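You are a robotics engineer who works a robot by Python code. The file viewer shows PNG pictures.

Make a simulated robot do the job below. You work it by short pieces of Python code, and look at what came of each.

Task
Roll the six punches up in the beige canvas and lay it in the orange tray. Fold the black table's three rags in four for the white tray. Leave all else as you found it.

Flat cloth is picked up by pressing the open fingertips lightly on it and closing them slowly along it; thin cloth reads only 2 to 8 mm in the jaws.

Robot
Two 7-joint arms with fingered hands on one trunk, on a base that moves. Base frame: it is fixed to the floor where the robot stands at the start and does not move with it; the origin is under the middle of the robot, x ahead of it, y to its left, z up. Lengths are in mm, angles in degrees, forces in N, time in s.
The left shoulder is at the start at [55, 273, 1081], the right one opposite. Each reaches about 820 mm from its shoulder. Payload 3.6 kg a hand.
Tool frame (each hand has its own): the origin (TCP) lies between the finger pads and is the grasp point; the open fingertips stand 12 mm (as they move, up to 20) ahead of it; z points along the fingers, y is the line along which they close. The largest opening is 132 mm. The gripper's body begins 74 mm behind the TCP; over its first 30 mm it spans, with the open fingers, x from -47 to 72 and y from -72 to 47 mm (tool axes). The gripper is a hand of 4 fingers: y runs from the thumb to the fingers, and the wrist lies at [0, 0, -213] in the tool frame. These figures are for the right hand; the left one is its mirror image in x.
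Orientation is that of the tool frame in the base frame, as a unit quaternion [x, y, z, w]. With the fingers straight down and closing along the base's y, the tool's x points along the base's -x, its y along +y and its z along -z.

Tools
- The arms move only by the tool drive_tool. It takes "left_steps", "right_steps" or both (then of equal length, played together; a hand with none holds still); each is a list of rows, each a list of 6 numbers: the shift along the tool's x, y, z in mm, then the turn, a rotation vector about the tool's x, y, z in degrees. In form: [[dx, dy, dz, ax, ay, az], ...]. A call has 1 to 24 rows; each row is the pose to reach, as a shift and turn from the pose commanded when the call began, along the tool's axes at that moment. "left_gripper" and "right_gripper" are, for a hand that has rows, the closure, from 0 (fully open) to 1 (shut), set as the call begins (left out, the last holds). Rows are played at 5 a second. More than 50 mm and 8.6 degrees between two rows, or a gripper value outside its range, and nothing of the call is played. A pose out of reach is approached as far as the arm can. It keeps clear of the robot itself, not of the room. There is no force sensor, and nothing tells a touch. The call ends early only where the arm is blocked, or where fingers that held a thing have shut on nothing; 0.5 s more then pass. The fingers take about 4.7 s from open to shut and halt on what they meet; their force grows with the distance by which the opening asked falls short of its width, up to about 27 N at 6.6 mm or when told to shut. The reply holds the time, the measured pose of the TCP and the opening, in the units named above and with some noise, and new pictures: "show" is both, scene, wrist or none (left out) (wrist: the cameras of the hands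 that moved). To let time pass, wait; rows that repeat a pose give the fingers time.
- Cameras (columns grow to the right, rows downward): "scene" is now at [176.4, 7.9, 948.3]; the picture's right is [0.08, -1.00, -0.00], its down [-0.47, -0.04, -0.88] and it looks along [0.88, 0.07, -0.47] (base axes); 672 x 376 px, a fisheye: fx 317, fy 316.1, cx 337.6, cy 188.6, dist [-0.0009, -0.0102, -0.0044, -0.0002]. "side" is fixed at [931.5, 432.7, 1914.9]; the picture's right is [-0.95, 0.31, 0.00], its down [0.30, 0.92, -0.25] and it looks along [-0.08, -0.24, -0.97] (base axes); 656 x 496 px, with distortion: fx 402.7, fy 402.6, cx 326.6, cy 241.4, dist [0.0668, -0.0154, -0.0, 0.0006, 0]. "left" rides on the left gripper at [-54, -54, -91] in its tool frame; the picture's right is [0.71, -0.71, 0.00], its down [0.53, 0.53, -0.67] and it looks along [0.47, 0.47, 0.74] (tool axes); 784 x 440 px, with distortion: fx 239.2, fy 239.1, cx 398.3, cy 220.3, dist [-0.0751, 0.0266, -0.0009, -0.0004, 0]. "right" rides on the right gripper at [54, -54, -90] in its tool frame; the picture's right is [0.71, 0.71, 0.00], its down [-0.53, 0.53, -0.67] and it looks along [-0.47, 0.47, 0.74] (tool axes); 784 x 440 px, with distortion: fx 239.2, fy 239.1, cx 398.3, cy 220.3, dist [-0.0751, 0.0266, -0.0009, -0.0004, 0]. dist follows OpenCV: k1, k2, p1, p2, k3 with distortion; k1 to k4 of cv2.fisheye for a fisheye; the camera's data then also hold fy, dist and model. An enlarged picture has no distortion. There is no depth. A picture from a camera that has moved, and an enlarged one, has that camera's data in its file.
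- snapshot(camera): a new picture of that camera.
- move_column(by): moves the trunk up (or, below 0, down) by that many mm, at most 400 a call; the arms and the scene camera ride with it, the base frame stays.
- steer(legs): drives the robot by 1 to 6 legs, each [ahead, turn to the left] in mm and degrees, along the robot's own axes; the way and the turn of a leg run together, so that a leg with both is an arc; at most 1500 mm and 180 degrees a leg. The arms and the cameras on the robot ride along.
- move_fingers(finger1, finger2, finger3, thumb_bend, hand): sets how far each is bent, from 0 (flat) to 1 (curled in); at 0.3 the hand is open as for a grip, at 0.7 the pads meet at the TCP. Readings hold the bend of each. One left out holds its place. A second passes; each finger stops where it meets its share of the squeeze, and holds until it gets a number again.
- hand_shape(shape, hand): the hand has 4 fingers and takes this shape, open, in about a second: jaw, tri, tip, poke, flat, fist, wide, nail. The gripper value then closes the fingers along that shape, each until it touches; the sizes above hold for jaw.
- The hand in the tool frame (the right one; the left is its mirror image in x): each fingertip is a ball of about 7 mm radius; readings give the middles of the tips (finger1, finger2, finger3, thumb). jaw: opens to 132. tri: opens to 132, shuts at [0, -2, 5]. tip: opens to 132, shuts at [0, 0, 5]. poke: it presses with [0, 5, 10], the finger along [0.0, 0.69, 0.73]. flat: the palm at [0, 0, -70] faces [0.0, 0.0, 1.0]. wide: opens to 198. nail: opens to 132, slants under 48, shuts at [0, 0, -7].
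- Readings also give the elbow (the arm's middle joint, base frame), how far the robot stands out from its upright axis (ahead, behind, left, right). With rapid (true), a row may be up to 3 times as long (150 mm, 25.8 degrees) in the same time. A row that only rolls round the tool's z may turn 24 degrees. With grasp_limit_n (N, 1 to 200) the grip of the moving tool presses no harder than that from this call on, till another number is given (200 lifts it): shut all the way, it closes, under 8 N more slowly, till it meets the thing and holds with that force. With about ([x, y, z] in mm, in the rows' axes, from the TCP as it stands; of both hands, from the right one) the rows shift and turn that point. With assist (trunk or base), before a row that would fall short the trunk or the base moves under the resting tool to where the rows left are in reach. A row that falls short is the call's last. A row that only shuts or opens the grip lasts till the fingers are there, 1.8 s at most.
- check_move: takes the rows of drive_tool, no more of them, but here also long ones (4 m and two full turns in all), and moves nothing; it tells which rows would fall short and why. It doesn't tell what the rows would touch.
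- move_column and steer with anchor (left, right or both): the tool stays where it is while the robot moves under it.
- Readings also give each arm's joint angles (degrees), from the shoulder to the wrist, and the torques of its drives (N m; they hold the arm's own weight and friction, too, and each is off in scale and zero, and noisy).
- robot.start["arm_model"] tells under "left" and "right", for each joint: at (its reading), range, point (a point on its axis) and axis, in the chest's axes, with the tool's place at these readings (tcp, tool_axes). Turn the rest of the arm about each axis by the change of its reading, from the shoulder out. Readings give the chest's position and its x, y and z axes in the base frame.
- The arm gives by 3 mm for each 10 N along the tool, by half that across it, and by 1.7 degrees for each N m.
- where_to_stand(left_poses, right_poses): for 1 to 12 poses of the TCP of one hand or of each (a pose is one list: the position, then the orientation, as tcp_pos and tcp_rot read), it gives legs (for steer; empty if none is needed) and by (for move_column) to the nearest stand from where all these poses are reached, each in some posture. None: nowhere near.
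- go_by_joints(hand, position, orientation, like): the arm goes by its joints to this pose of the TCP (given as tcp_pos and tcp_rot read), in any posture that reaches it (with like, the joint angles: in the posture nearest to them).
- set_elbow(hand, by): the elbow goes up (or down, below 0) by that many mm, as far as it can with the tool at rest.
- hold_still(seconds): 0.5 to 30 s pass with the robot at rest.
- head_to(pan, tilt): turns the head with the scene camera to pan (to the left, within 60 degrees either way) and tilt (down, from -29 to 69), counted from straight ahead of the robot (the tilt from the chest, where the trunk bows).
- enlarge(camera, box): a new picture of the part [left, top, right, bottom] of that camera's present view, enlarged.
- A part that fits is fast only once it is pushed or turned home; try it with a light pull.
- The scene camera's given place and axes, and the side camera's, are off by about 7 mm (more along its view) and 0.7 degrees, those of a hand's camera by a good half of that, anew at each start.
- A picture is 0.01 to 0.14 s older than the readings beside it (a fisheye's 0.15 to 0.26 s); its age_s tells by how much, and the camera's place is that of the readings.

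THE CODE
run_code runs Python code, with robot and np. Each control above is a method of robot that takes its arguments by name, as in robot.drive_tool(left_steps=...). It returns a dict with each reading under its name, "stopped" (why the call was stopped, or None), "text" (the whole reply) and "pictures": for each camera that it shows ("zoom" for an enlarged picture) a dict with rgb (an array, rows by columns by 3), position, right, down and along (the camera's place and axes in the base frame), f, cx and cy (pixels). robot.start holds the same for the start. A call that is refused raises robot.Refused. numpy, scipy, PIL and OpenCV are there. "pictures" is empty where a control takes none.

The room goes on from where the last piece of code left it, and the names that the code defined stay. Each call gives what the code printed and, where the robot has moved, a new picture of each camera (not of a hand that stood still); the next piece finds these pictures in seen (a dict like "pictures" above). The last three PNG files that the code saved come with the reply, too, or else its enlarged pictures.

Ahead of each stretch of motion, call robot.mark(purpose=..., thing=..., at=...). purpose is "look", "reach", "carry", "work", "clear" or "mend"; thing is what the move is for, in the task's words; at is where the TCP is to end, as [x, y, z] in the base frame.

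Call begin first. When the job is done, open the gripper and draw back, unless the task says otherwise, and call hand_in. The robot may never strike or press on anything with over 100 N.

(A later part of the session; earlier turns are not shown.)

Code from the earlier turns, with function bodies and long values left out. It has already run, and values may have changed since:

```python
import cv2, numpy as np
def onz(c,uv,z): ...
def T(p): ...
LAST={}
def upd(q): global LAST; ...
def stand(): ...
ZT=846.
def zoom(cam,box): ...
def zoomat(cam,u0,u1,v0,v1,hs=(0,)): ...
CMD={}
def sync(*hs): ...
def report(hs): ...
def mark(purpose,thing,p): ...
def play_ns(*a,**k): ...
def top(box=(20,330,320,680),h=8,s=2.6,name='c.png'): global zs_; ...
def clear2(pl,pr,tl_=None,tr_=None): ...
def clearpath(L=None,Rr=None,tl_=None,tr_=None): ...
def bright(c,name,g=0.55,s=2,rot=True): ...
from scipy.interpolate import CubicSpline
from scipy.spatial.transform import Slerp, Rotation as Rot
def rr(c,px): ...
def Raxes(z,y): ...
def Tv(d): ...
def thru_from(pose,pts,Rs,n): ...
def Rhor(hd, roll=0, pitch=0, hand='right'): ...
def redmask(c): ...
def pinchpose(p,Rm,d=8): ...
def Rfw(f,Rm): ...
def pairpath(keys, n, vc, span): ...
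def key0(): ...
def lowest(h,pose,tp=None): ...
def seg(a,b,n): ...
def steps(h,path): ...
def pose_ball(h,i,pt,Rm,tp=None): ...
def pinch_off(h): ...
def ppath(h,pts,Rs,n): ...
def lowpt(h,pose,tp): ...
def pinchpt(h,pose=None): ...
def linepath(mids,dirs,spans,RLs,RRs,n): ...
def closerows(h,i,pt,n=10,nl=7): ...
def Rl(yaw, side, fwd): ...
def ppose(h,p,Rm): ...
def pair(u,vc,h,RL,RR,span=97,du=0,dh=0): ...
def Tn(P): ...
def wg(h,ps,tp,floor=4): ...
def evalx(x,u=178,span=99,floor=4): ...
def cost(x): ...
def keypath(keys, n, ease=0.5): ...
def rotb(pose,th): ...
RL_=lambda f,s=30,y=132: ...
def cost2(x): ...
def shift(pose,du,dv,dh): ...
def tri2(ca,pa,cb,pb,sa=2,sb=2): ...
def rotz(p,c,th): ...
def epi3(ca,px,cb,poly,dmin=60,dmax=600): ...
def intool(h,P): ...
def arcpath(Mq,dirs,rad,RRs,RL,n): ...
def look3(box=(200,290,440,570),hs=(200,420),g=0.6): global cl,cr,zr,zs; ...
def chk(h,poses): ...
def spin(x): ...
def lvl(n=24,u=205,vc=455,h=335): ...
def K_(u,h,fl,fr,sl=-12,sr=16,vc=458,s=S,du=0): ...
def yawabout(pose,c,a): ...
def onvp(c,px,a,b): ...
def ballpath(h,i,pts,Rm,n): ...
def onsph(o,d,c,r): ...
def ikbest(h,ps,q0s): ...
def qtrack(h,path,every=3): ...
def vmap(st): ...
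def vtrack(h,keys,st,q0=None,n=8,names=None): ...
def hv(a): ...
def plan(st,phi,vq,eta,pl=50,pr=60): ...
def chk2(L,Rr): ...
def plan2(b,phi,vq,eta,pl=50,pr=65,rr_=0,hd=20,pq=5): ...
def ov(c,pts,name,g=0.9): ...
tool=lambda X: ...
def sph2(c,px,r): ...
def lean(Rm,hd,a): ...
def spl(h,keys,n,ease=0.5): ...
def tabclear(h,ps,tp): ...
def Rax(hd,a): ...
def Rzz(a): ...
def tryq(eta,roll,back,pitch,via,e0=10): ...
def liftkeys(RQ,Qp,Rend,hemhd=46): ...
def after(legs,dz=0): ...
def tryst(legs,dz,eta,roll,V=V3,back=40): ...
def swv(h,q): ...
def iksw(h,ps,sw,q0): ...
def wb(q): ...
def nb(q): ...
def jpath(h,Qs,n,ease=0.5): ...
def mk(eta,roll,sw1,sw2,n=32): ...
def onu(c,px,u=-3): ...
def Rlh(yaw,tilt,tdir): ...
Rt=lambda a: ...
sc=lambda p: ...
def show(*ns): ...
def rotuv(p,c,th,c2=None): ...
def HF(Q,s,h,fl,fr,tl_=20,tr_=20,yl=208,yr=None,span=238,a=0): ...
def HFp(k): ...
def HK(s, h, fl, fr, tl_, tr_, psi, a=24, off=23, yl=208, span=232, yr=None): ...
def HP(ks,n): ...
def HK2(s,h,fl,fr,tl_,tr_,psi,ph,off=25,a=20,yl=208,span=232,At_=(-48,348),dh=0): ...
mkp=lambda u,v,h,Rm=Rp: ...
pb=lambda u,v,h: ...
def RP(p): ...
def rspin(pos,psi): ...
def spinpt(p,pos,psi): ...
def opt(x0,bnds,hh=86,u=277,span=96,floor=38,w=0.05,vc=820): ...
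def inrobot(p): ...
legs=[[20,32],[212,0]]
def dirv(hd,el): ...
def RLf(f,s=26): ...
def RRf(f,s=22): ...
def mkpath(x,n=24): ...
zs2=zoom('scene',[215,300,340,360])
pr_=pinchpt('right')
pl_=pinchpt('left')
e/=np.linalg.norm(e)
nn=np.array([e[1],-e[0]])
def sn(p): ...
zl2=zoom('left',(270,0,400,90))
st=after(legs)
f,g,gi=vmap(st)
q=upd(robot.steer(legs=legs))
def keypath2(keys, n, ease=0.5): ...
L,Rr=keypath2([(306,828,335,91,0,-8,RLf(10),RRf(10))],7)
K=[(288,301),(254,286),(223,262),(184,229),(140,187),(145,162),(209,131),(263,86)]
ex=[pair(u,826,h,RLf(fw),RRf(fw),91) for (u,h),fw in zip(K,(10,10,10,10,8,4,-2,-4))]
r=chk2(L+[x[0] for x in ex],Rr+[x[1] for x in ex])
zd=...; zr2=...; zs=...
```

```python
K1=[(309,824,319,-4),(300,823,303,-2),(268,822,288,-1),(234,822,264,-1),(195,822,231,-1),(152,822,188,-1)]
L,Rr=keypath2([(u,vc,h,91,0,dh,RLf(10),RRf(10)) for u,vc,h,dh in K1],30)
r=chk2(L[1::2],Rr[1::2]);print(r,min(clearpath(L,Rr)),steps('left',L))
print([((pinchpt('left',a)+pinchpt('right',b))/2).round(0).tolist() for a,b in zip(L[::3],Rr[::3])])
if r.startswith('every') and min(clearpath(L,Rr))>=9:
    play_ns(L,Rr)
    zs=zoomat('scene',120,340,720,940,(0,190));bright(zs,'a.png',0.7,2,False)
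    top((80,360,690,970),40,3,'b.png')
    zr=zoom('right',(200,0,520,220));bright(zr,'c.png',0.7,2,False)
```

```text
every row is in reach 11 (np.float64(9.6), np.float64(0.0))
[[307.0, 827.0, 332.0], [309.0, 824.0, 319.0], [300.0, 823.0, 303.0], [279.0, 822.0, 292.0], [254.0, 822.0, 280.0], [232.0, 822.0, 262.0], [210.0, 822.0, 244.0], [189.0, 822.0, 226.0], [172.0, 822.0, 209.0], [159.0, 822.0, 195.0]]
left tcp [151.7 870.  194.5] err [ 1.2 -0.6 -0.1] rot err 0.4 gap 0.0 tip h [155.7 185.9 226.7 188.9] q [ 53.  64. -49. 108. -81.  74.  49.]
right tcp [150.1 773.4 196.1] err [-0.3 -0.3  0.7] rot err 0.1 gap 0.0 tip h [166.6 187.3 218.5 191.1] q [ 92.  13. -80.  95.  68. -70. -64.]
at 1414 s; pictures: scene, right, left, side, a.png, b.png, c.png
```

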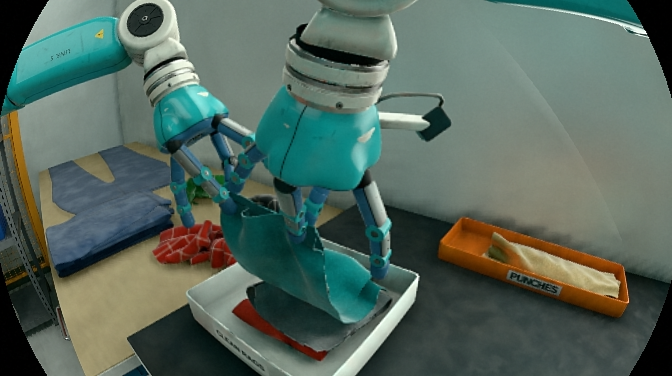

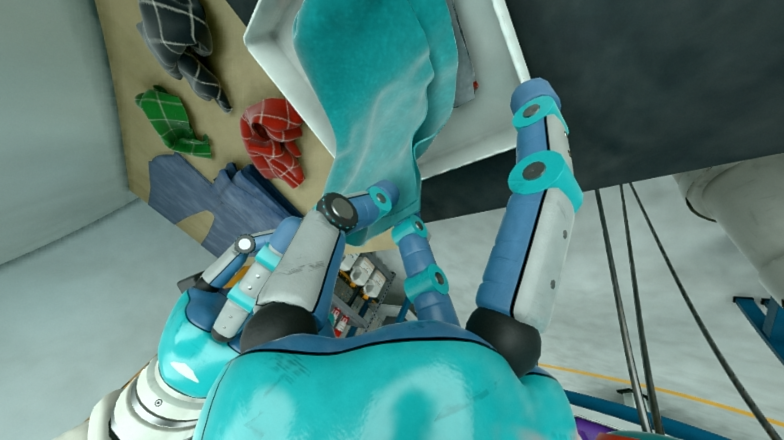

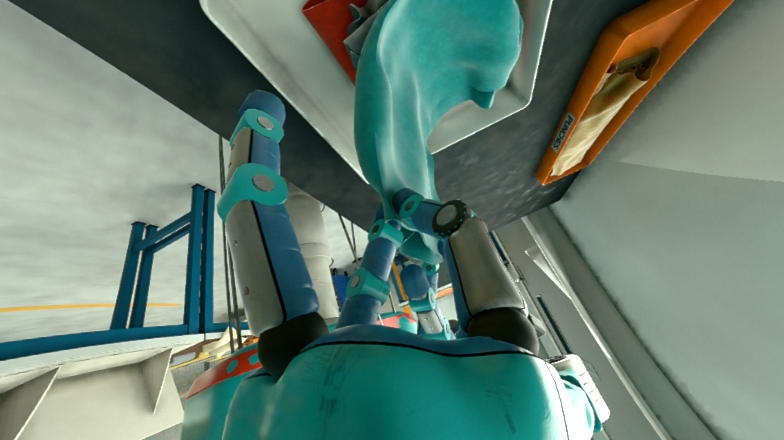

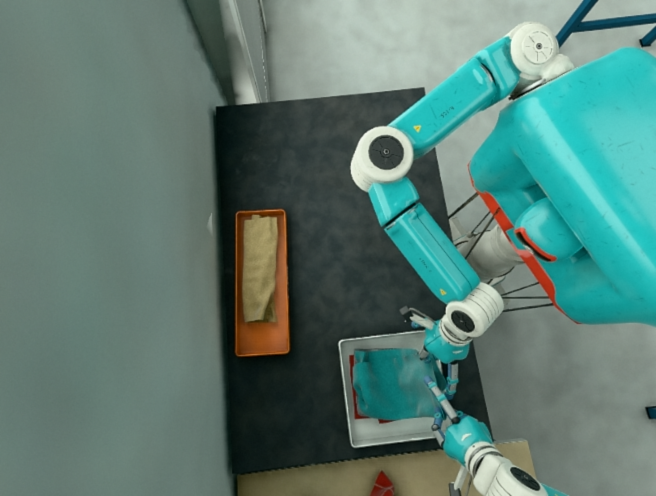

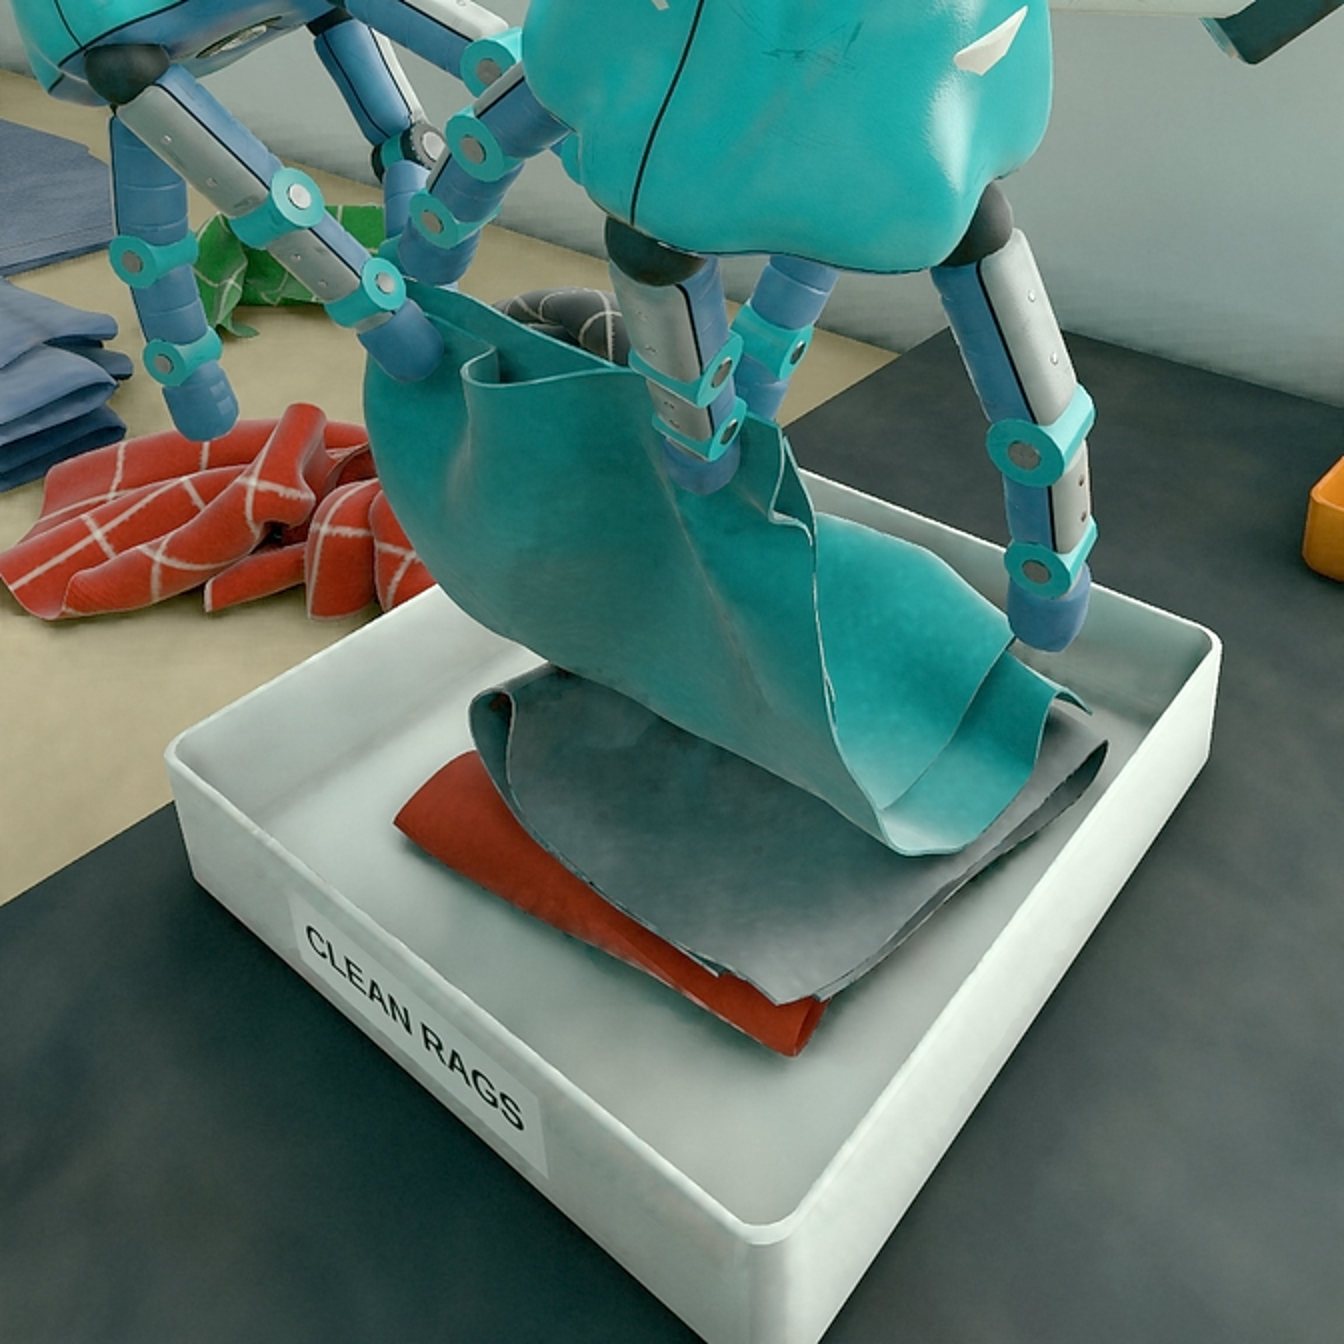

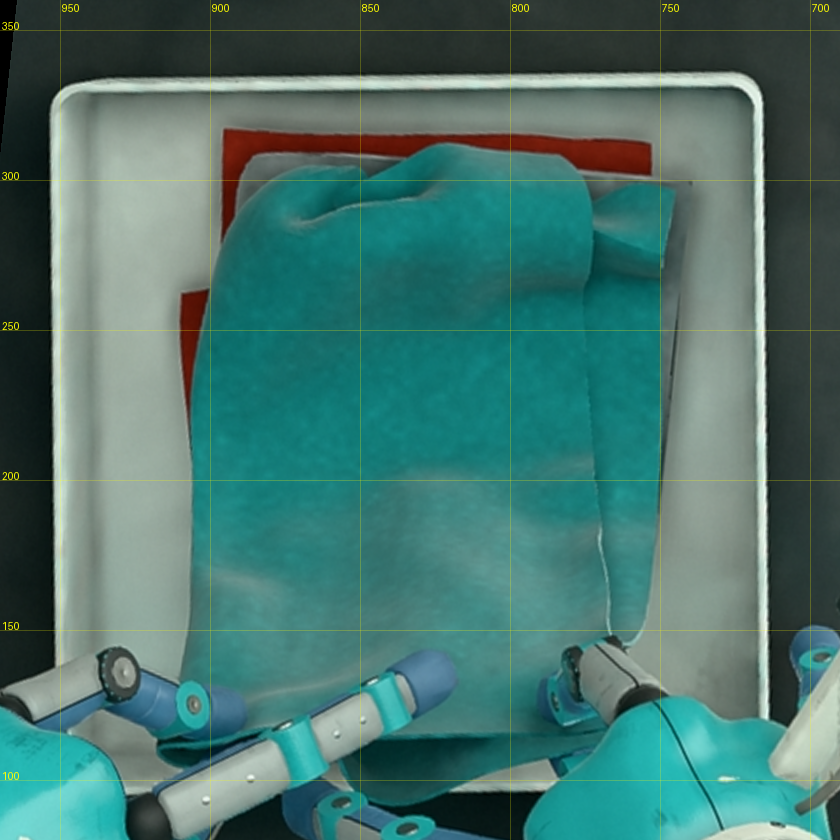

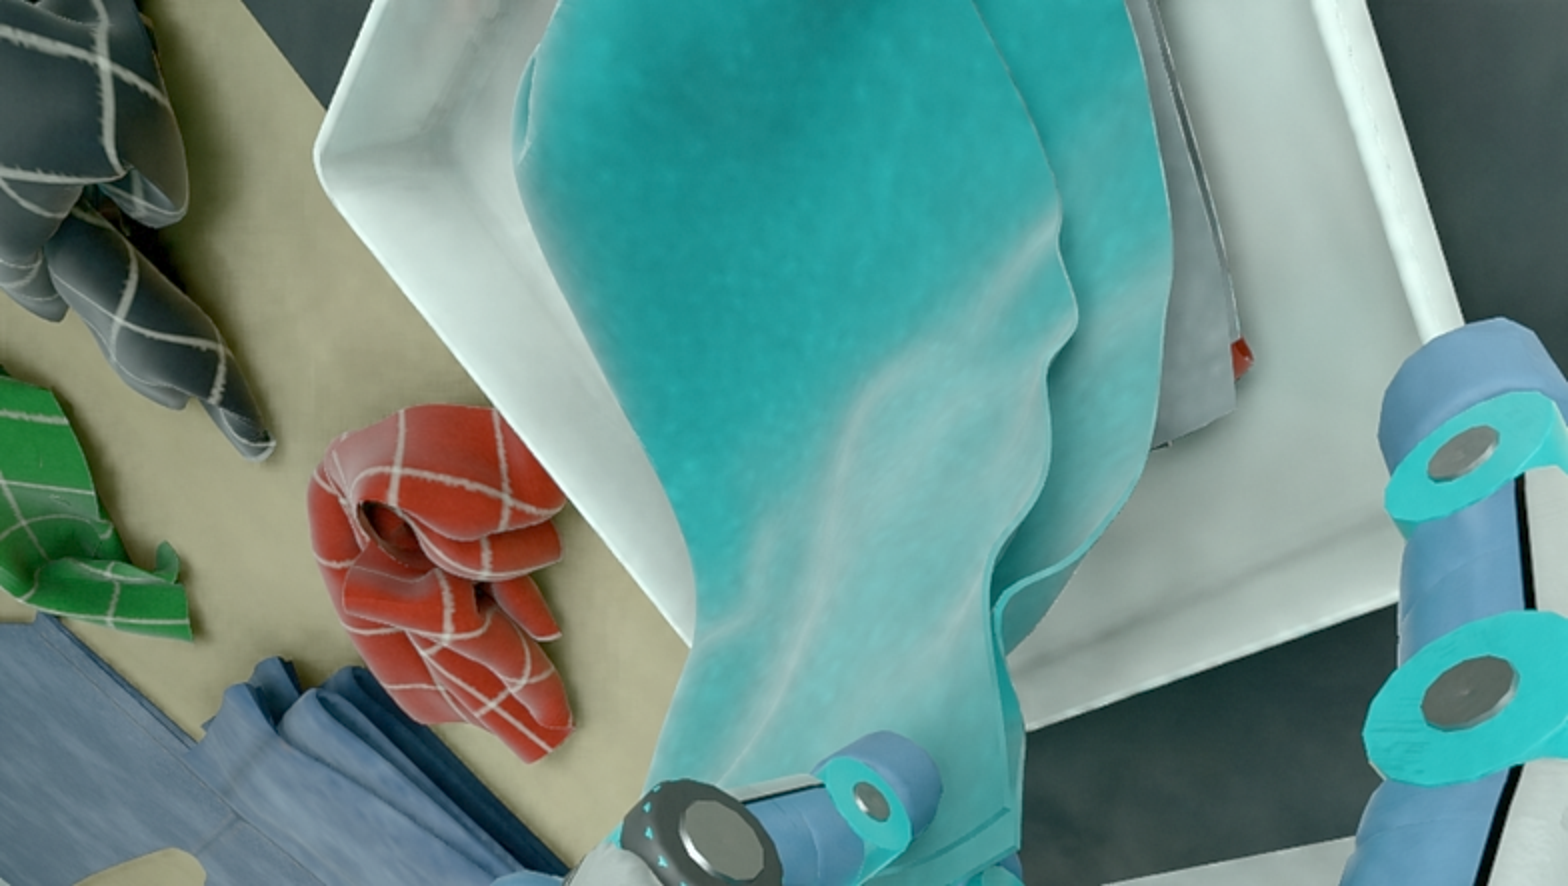

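```python
zl=zoom('left',(420,0,570,125));bright(zl,'a.png',0.7,2,False)
zd=zoomat('side',240,340,730,920,(40,));bright(zd,'b.png',0.7,2,False)
zs=zoomat('scene',230,330,735,830,(25,75));bright(zs,'c.png',0.7,2,False)
```

```text
at 1414 s; pictures: a.png, b.png, c.png
```

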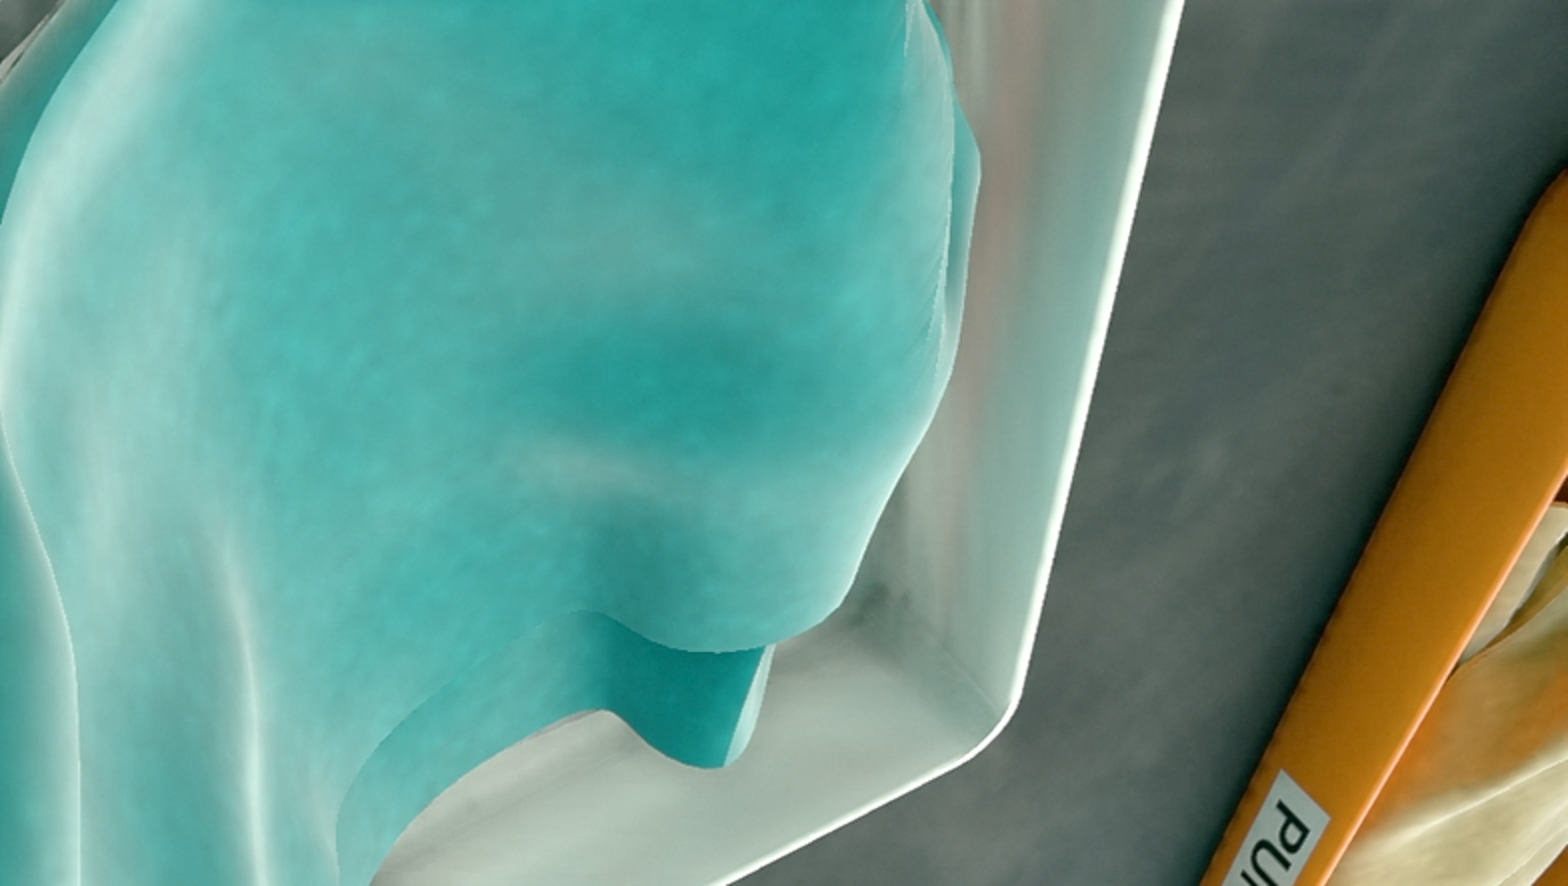

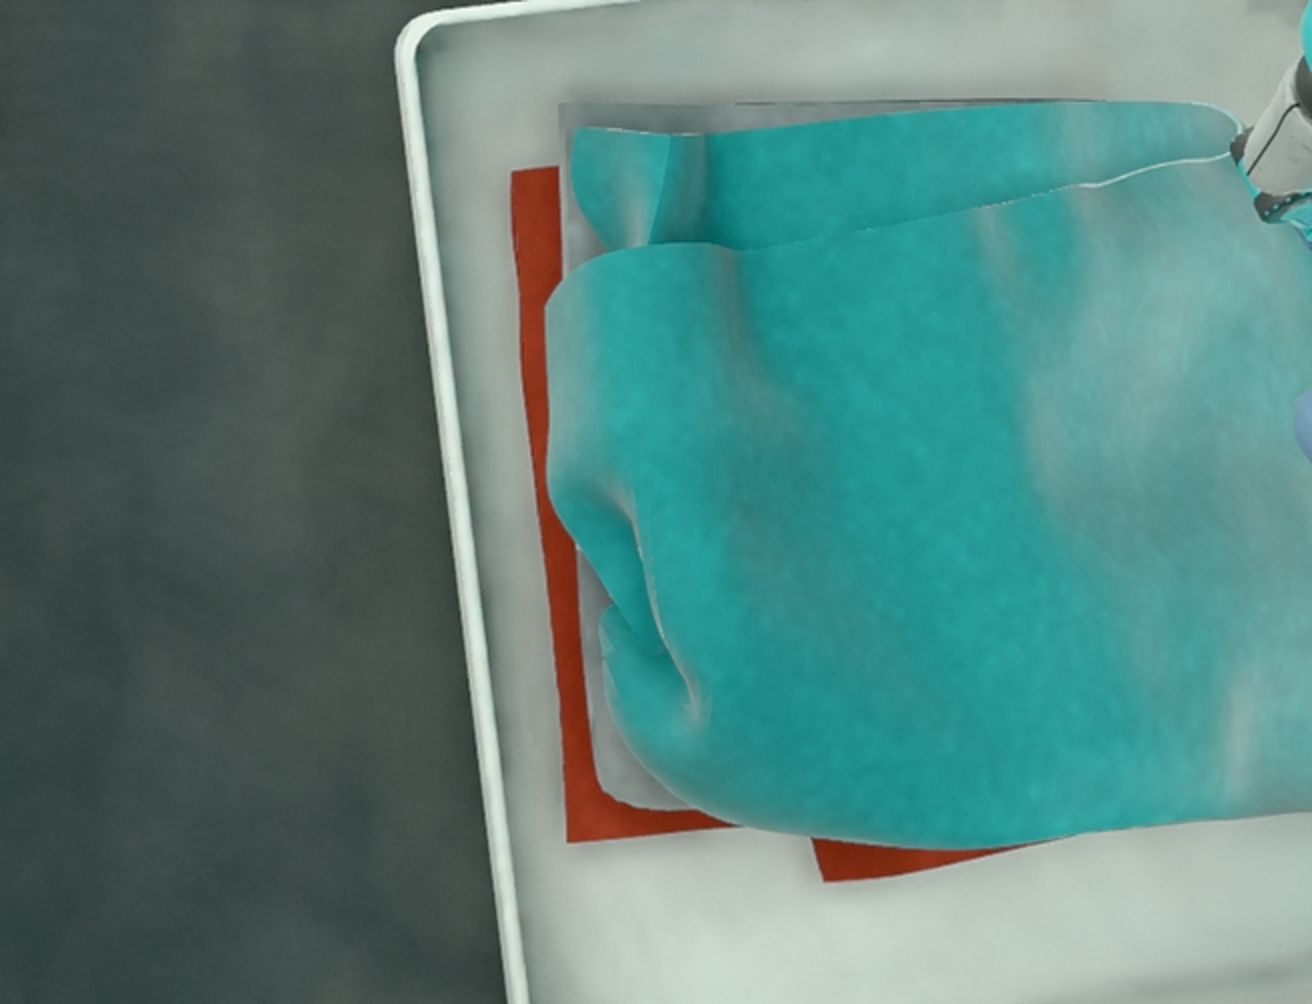

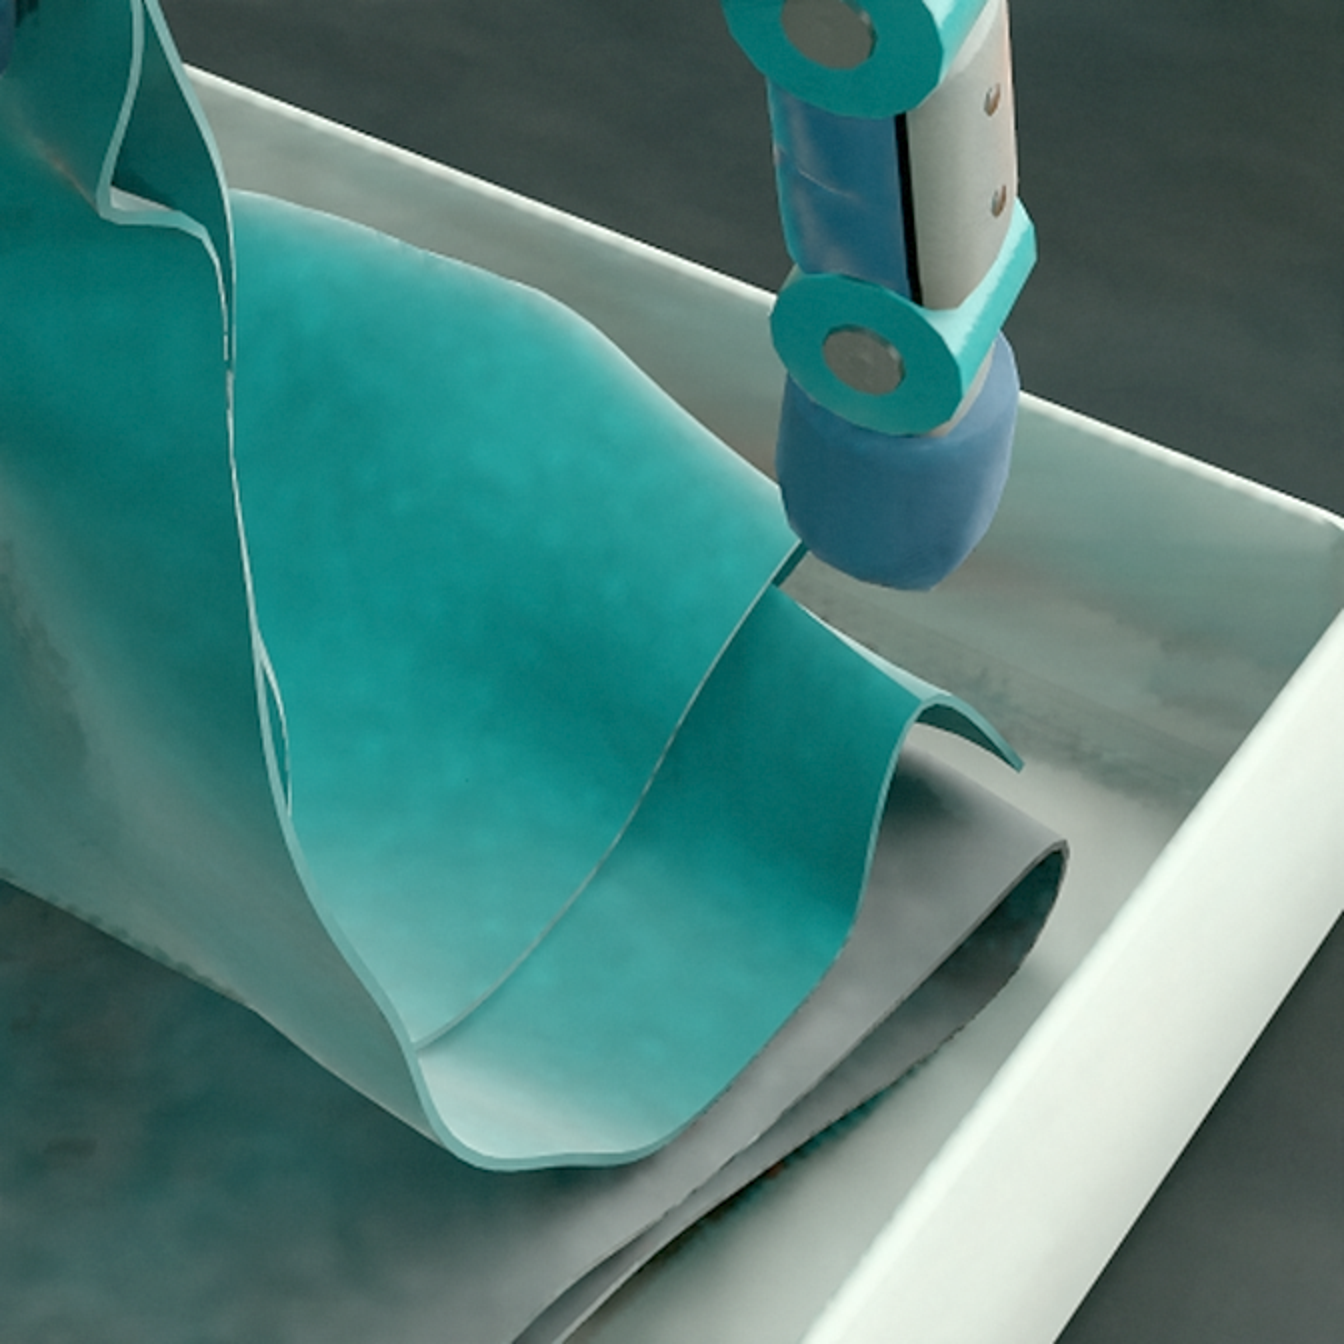

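```python
L,Rr=keypath2([(108,822,193,91,0,-1,RLf(10),RRf(10))],8)
r=chk2(L,Rr);print(r,min(clearpath(L,Rr)))
if r.startswith('every'):
    mark('mend','teal rag',Rr[-1][0]);play_ns(L,Rr)
    zs=zoomat('scene',150,340,720,920,(0,110));bright(zs,'a.png',0.7,2,False)
    top((80,360,690,970),40,3,'b.png')
    zl=zoom('left',(340,0,570,150));bright(zl,'c.png',0.7,2,False)
```

```text
every row is in reach 11
left tcp [106.8 869.9 199. ] err [ 0.4 -0.6 -0.6] rot err 0.4 gap 0.0 tip h [160.2 190.4 231.2 193.4] q [ 49.  72. -46. 118. -78.  72.  51.]
right tcp [106.1 773.1 201.1] err [-0.3 -0.5  0.7] rot err 0.2 gap 0.0 tip h [171.8 192.3 223.3 196.1] q [ 95.  10. -80.  98.  69. -72. -56.]
at 1416 s; pictures: scene, right, left, side, a.png, b.png, c.png
```

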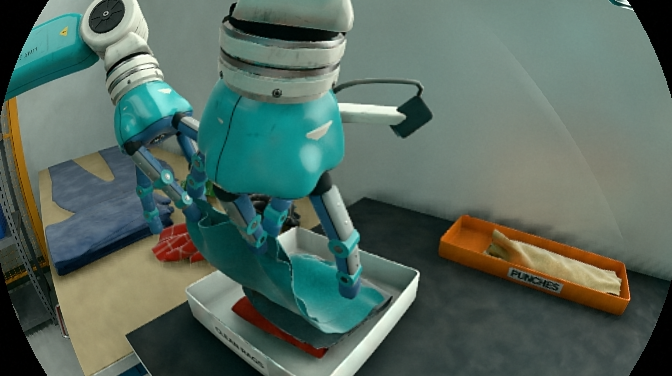

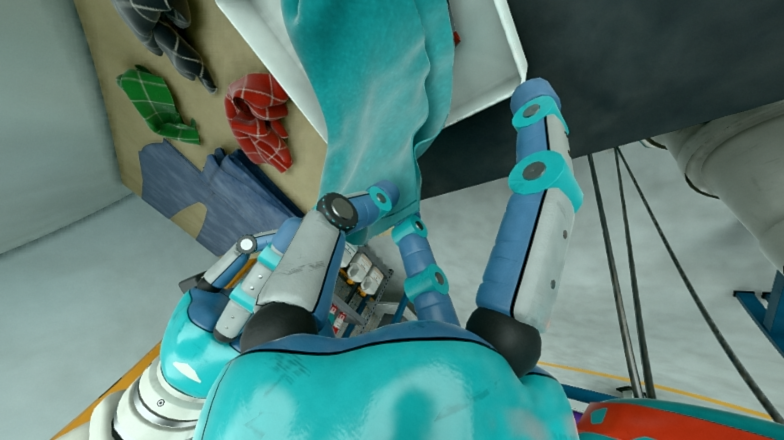

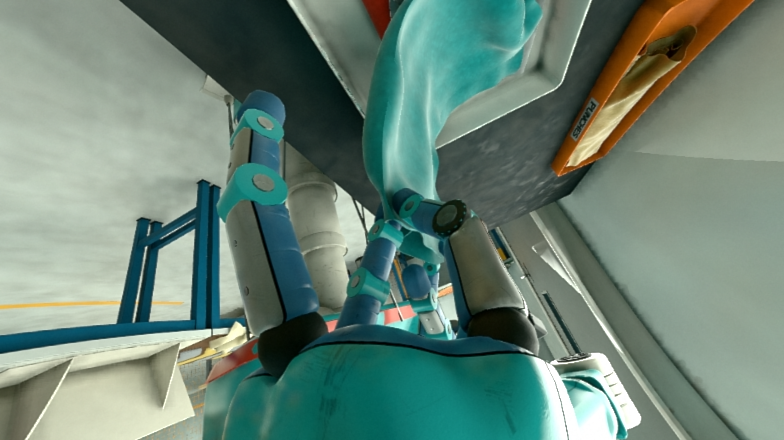

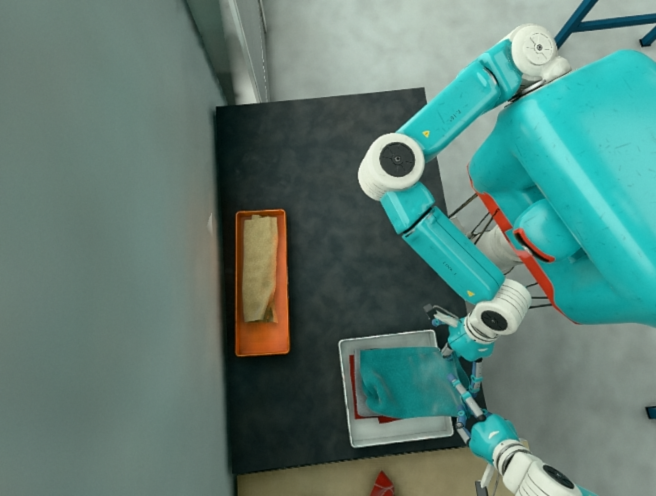

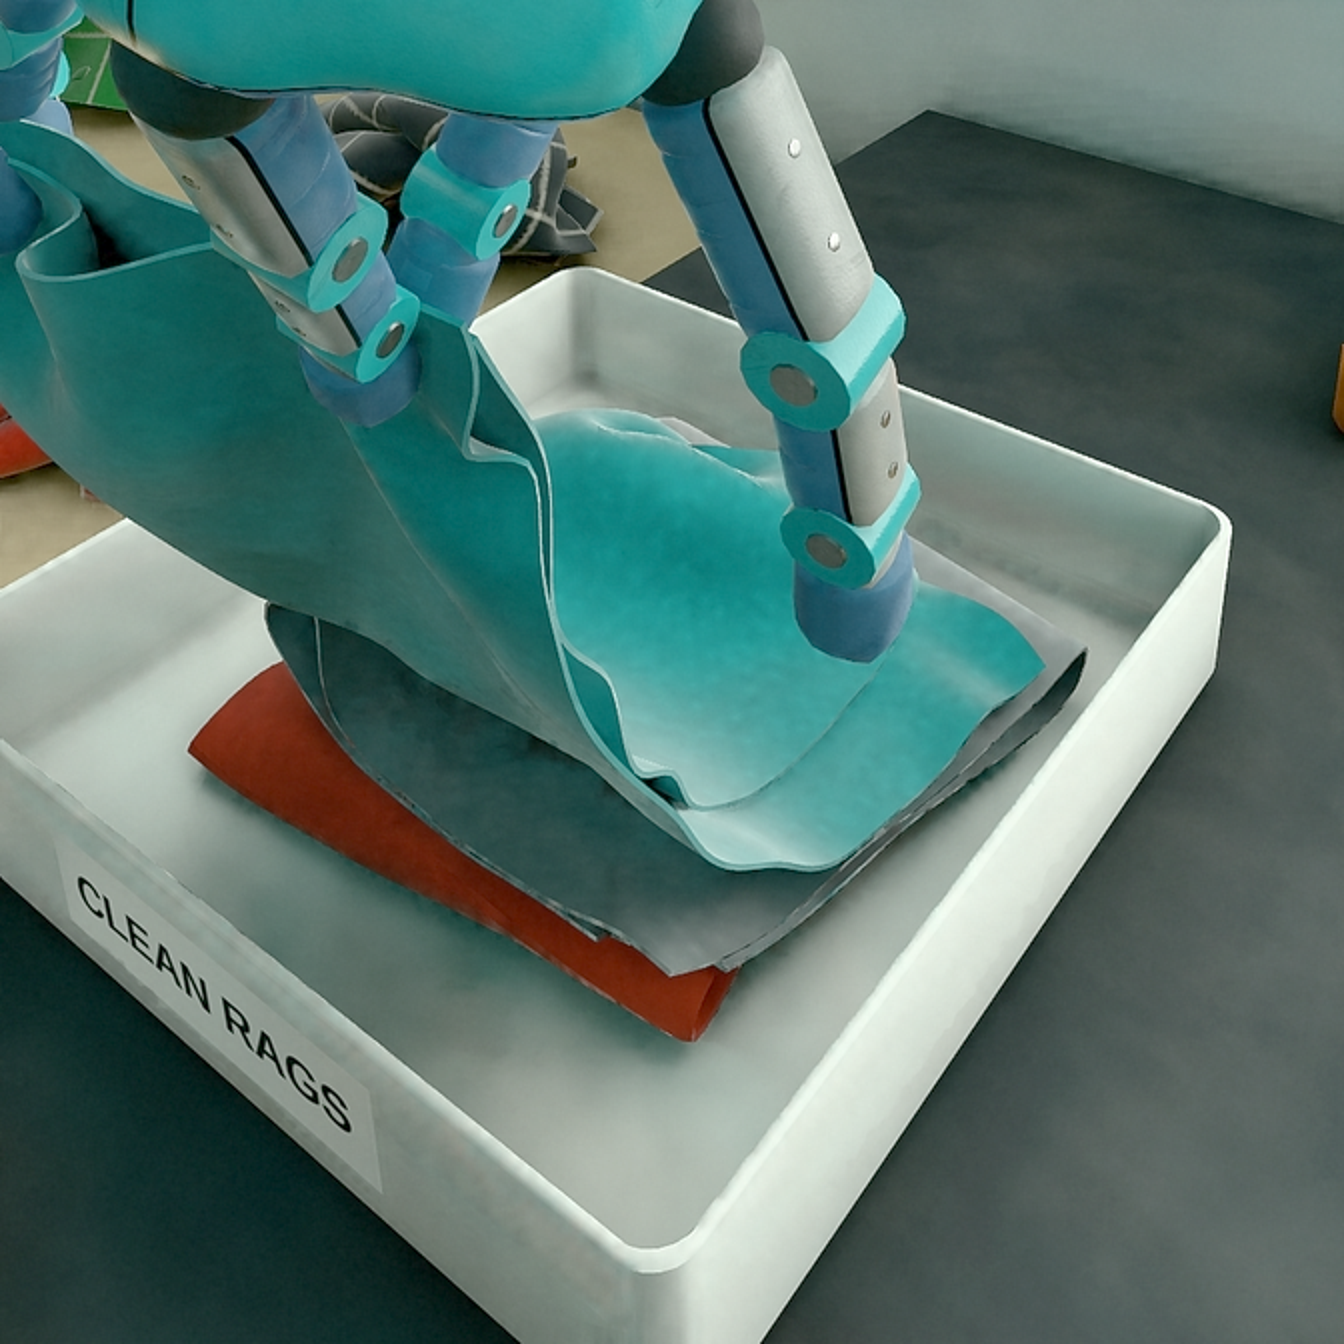

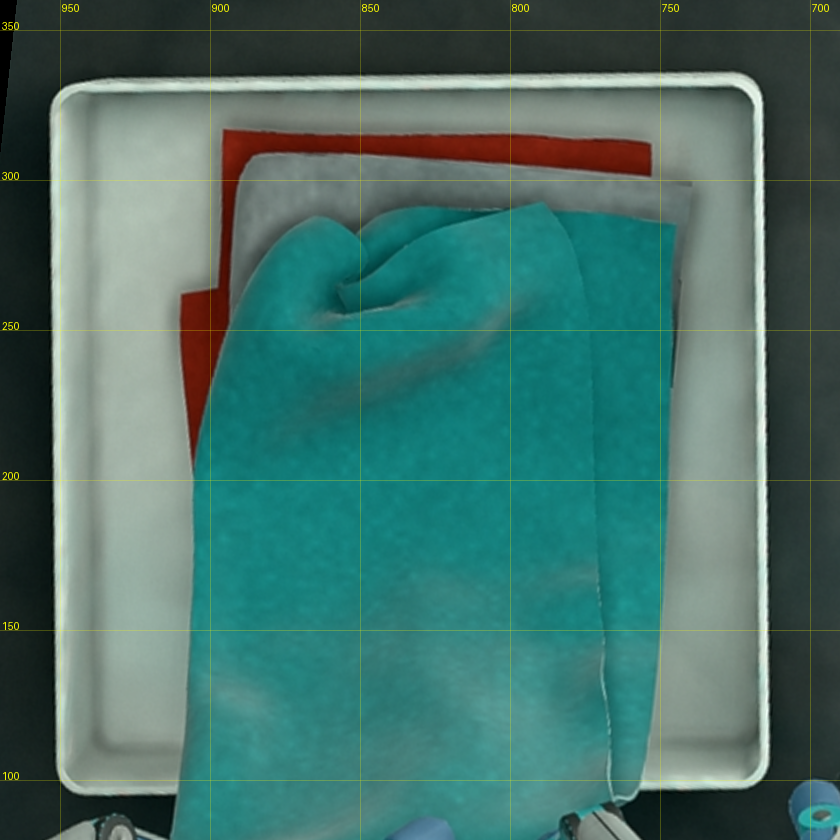

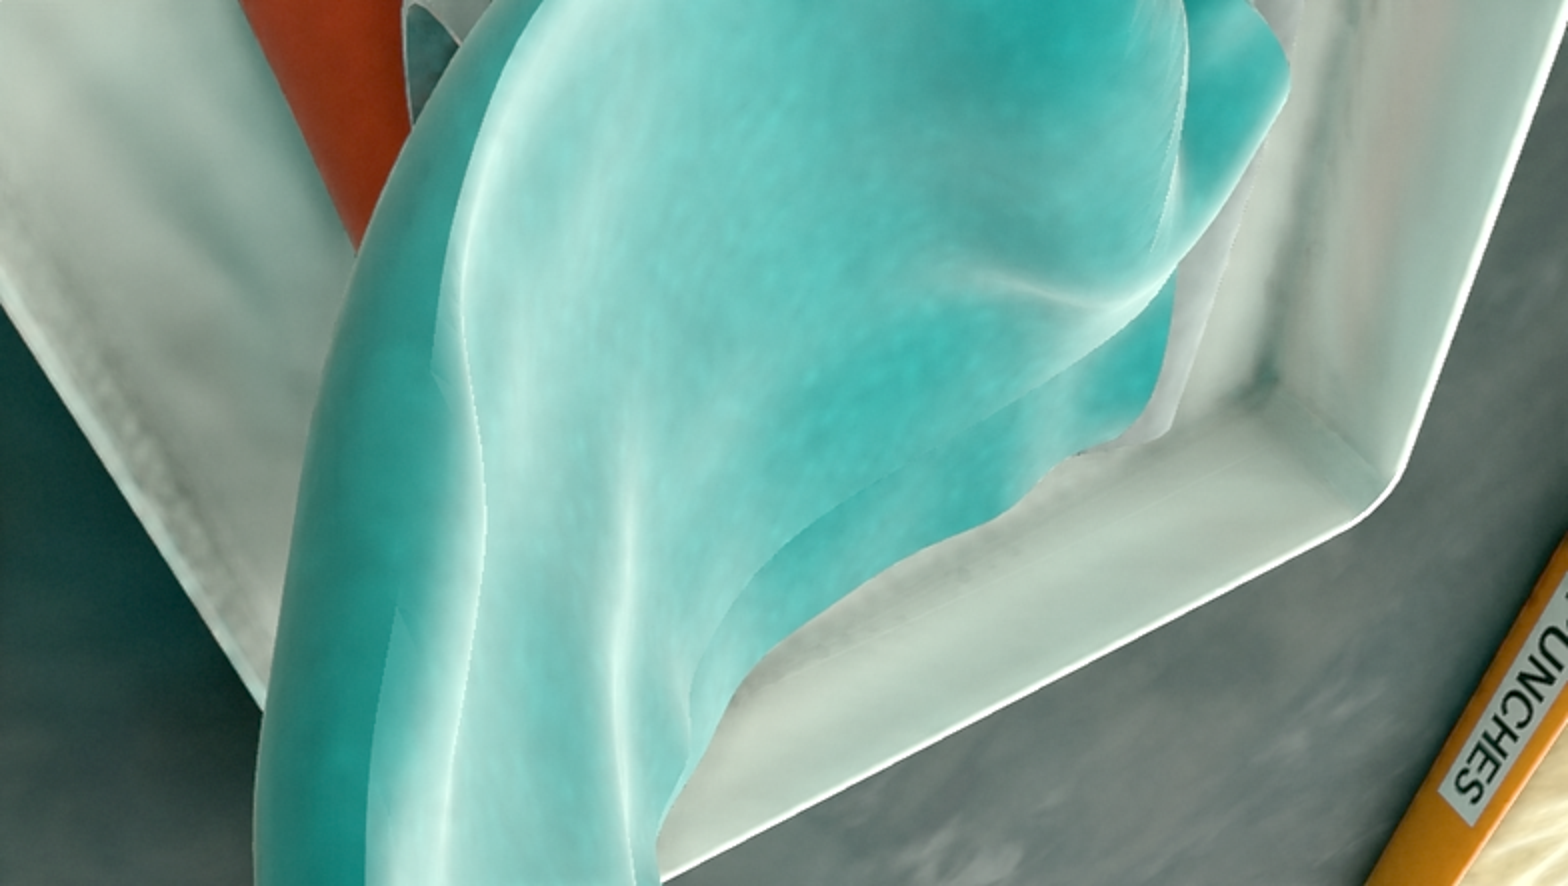

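```python
K=[(148,822,246),(200,822,292),(262,822,322),(335,822,328)]
L,Rr=keypath2([(u,vc,h,91,0,-1,RLf(10+2*i),RRf(10+2*i)) for i,(u,vc,h) in enumerate(K)],22)
r=chk2(L,Rr);print(r,min(clearpath(L,Rr)),steps('left',L))
if r.startswith('every') and min(clearpath(L,Rr))>=9:
    mark('mend','teal rag',Rr[-1][0]);play_ns(L,Rr)
    zs=zoomat('scene',220,380,720,920,(0,160));bright(zs,'a.png',0.7,2,False)
    zr2=zoom('right',(380,15,535,135));bright(zr2,'b.png',0.7,2,False)
    zl=zoom('left',(260,0,420,110));bright(zl,'c.png',0.7,2,False)
```

```text
every row is in reach 11 (np.float64(15.9), np.float64(0.5))
left tcp [333.1 869.5 334.3] err [ 0.3 -1.1 -0.1] rot err 0.3 gap 0.0 tip h [293.5 325.5 368.8 329.3] q [ 83.  40. -50.  58. -78.  88.  34.]
right tcp [332.7 773.3 335.1] err [ 0.1 -0.3 -0.1] rot err 0.2 gap 0.0 tip h [307.7 325.9 355.6 330.9] q [ 101.   21.  -71.   68.   84.  -74. -100.]
at 1421 s; pictures: scene, right, left, side, a.png, b.png, c.png
```

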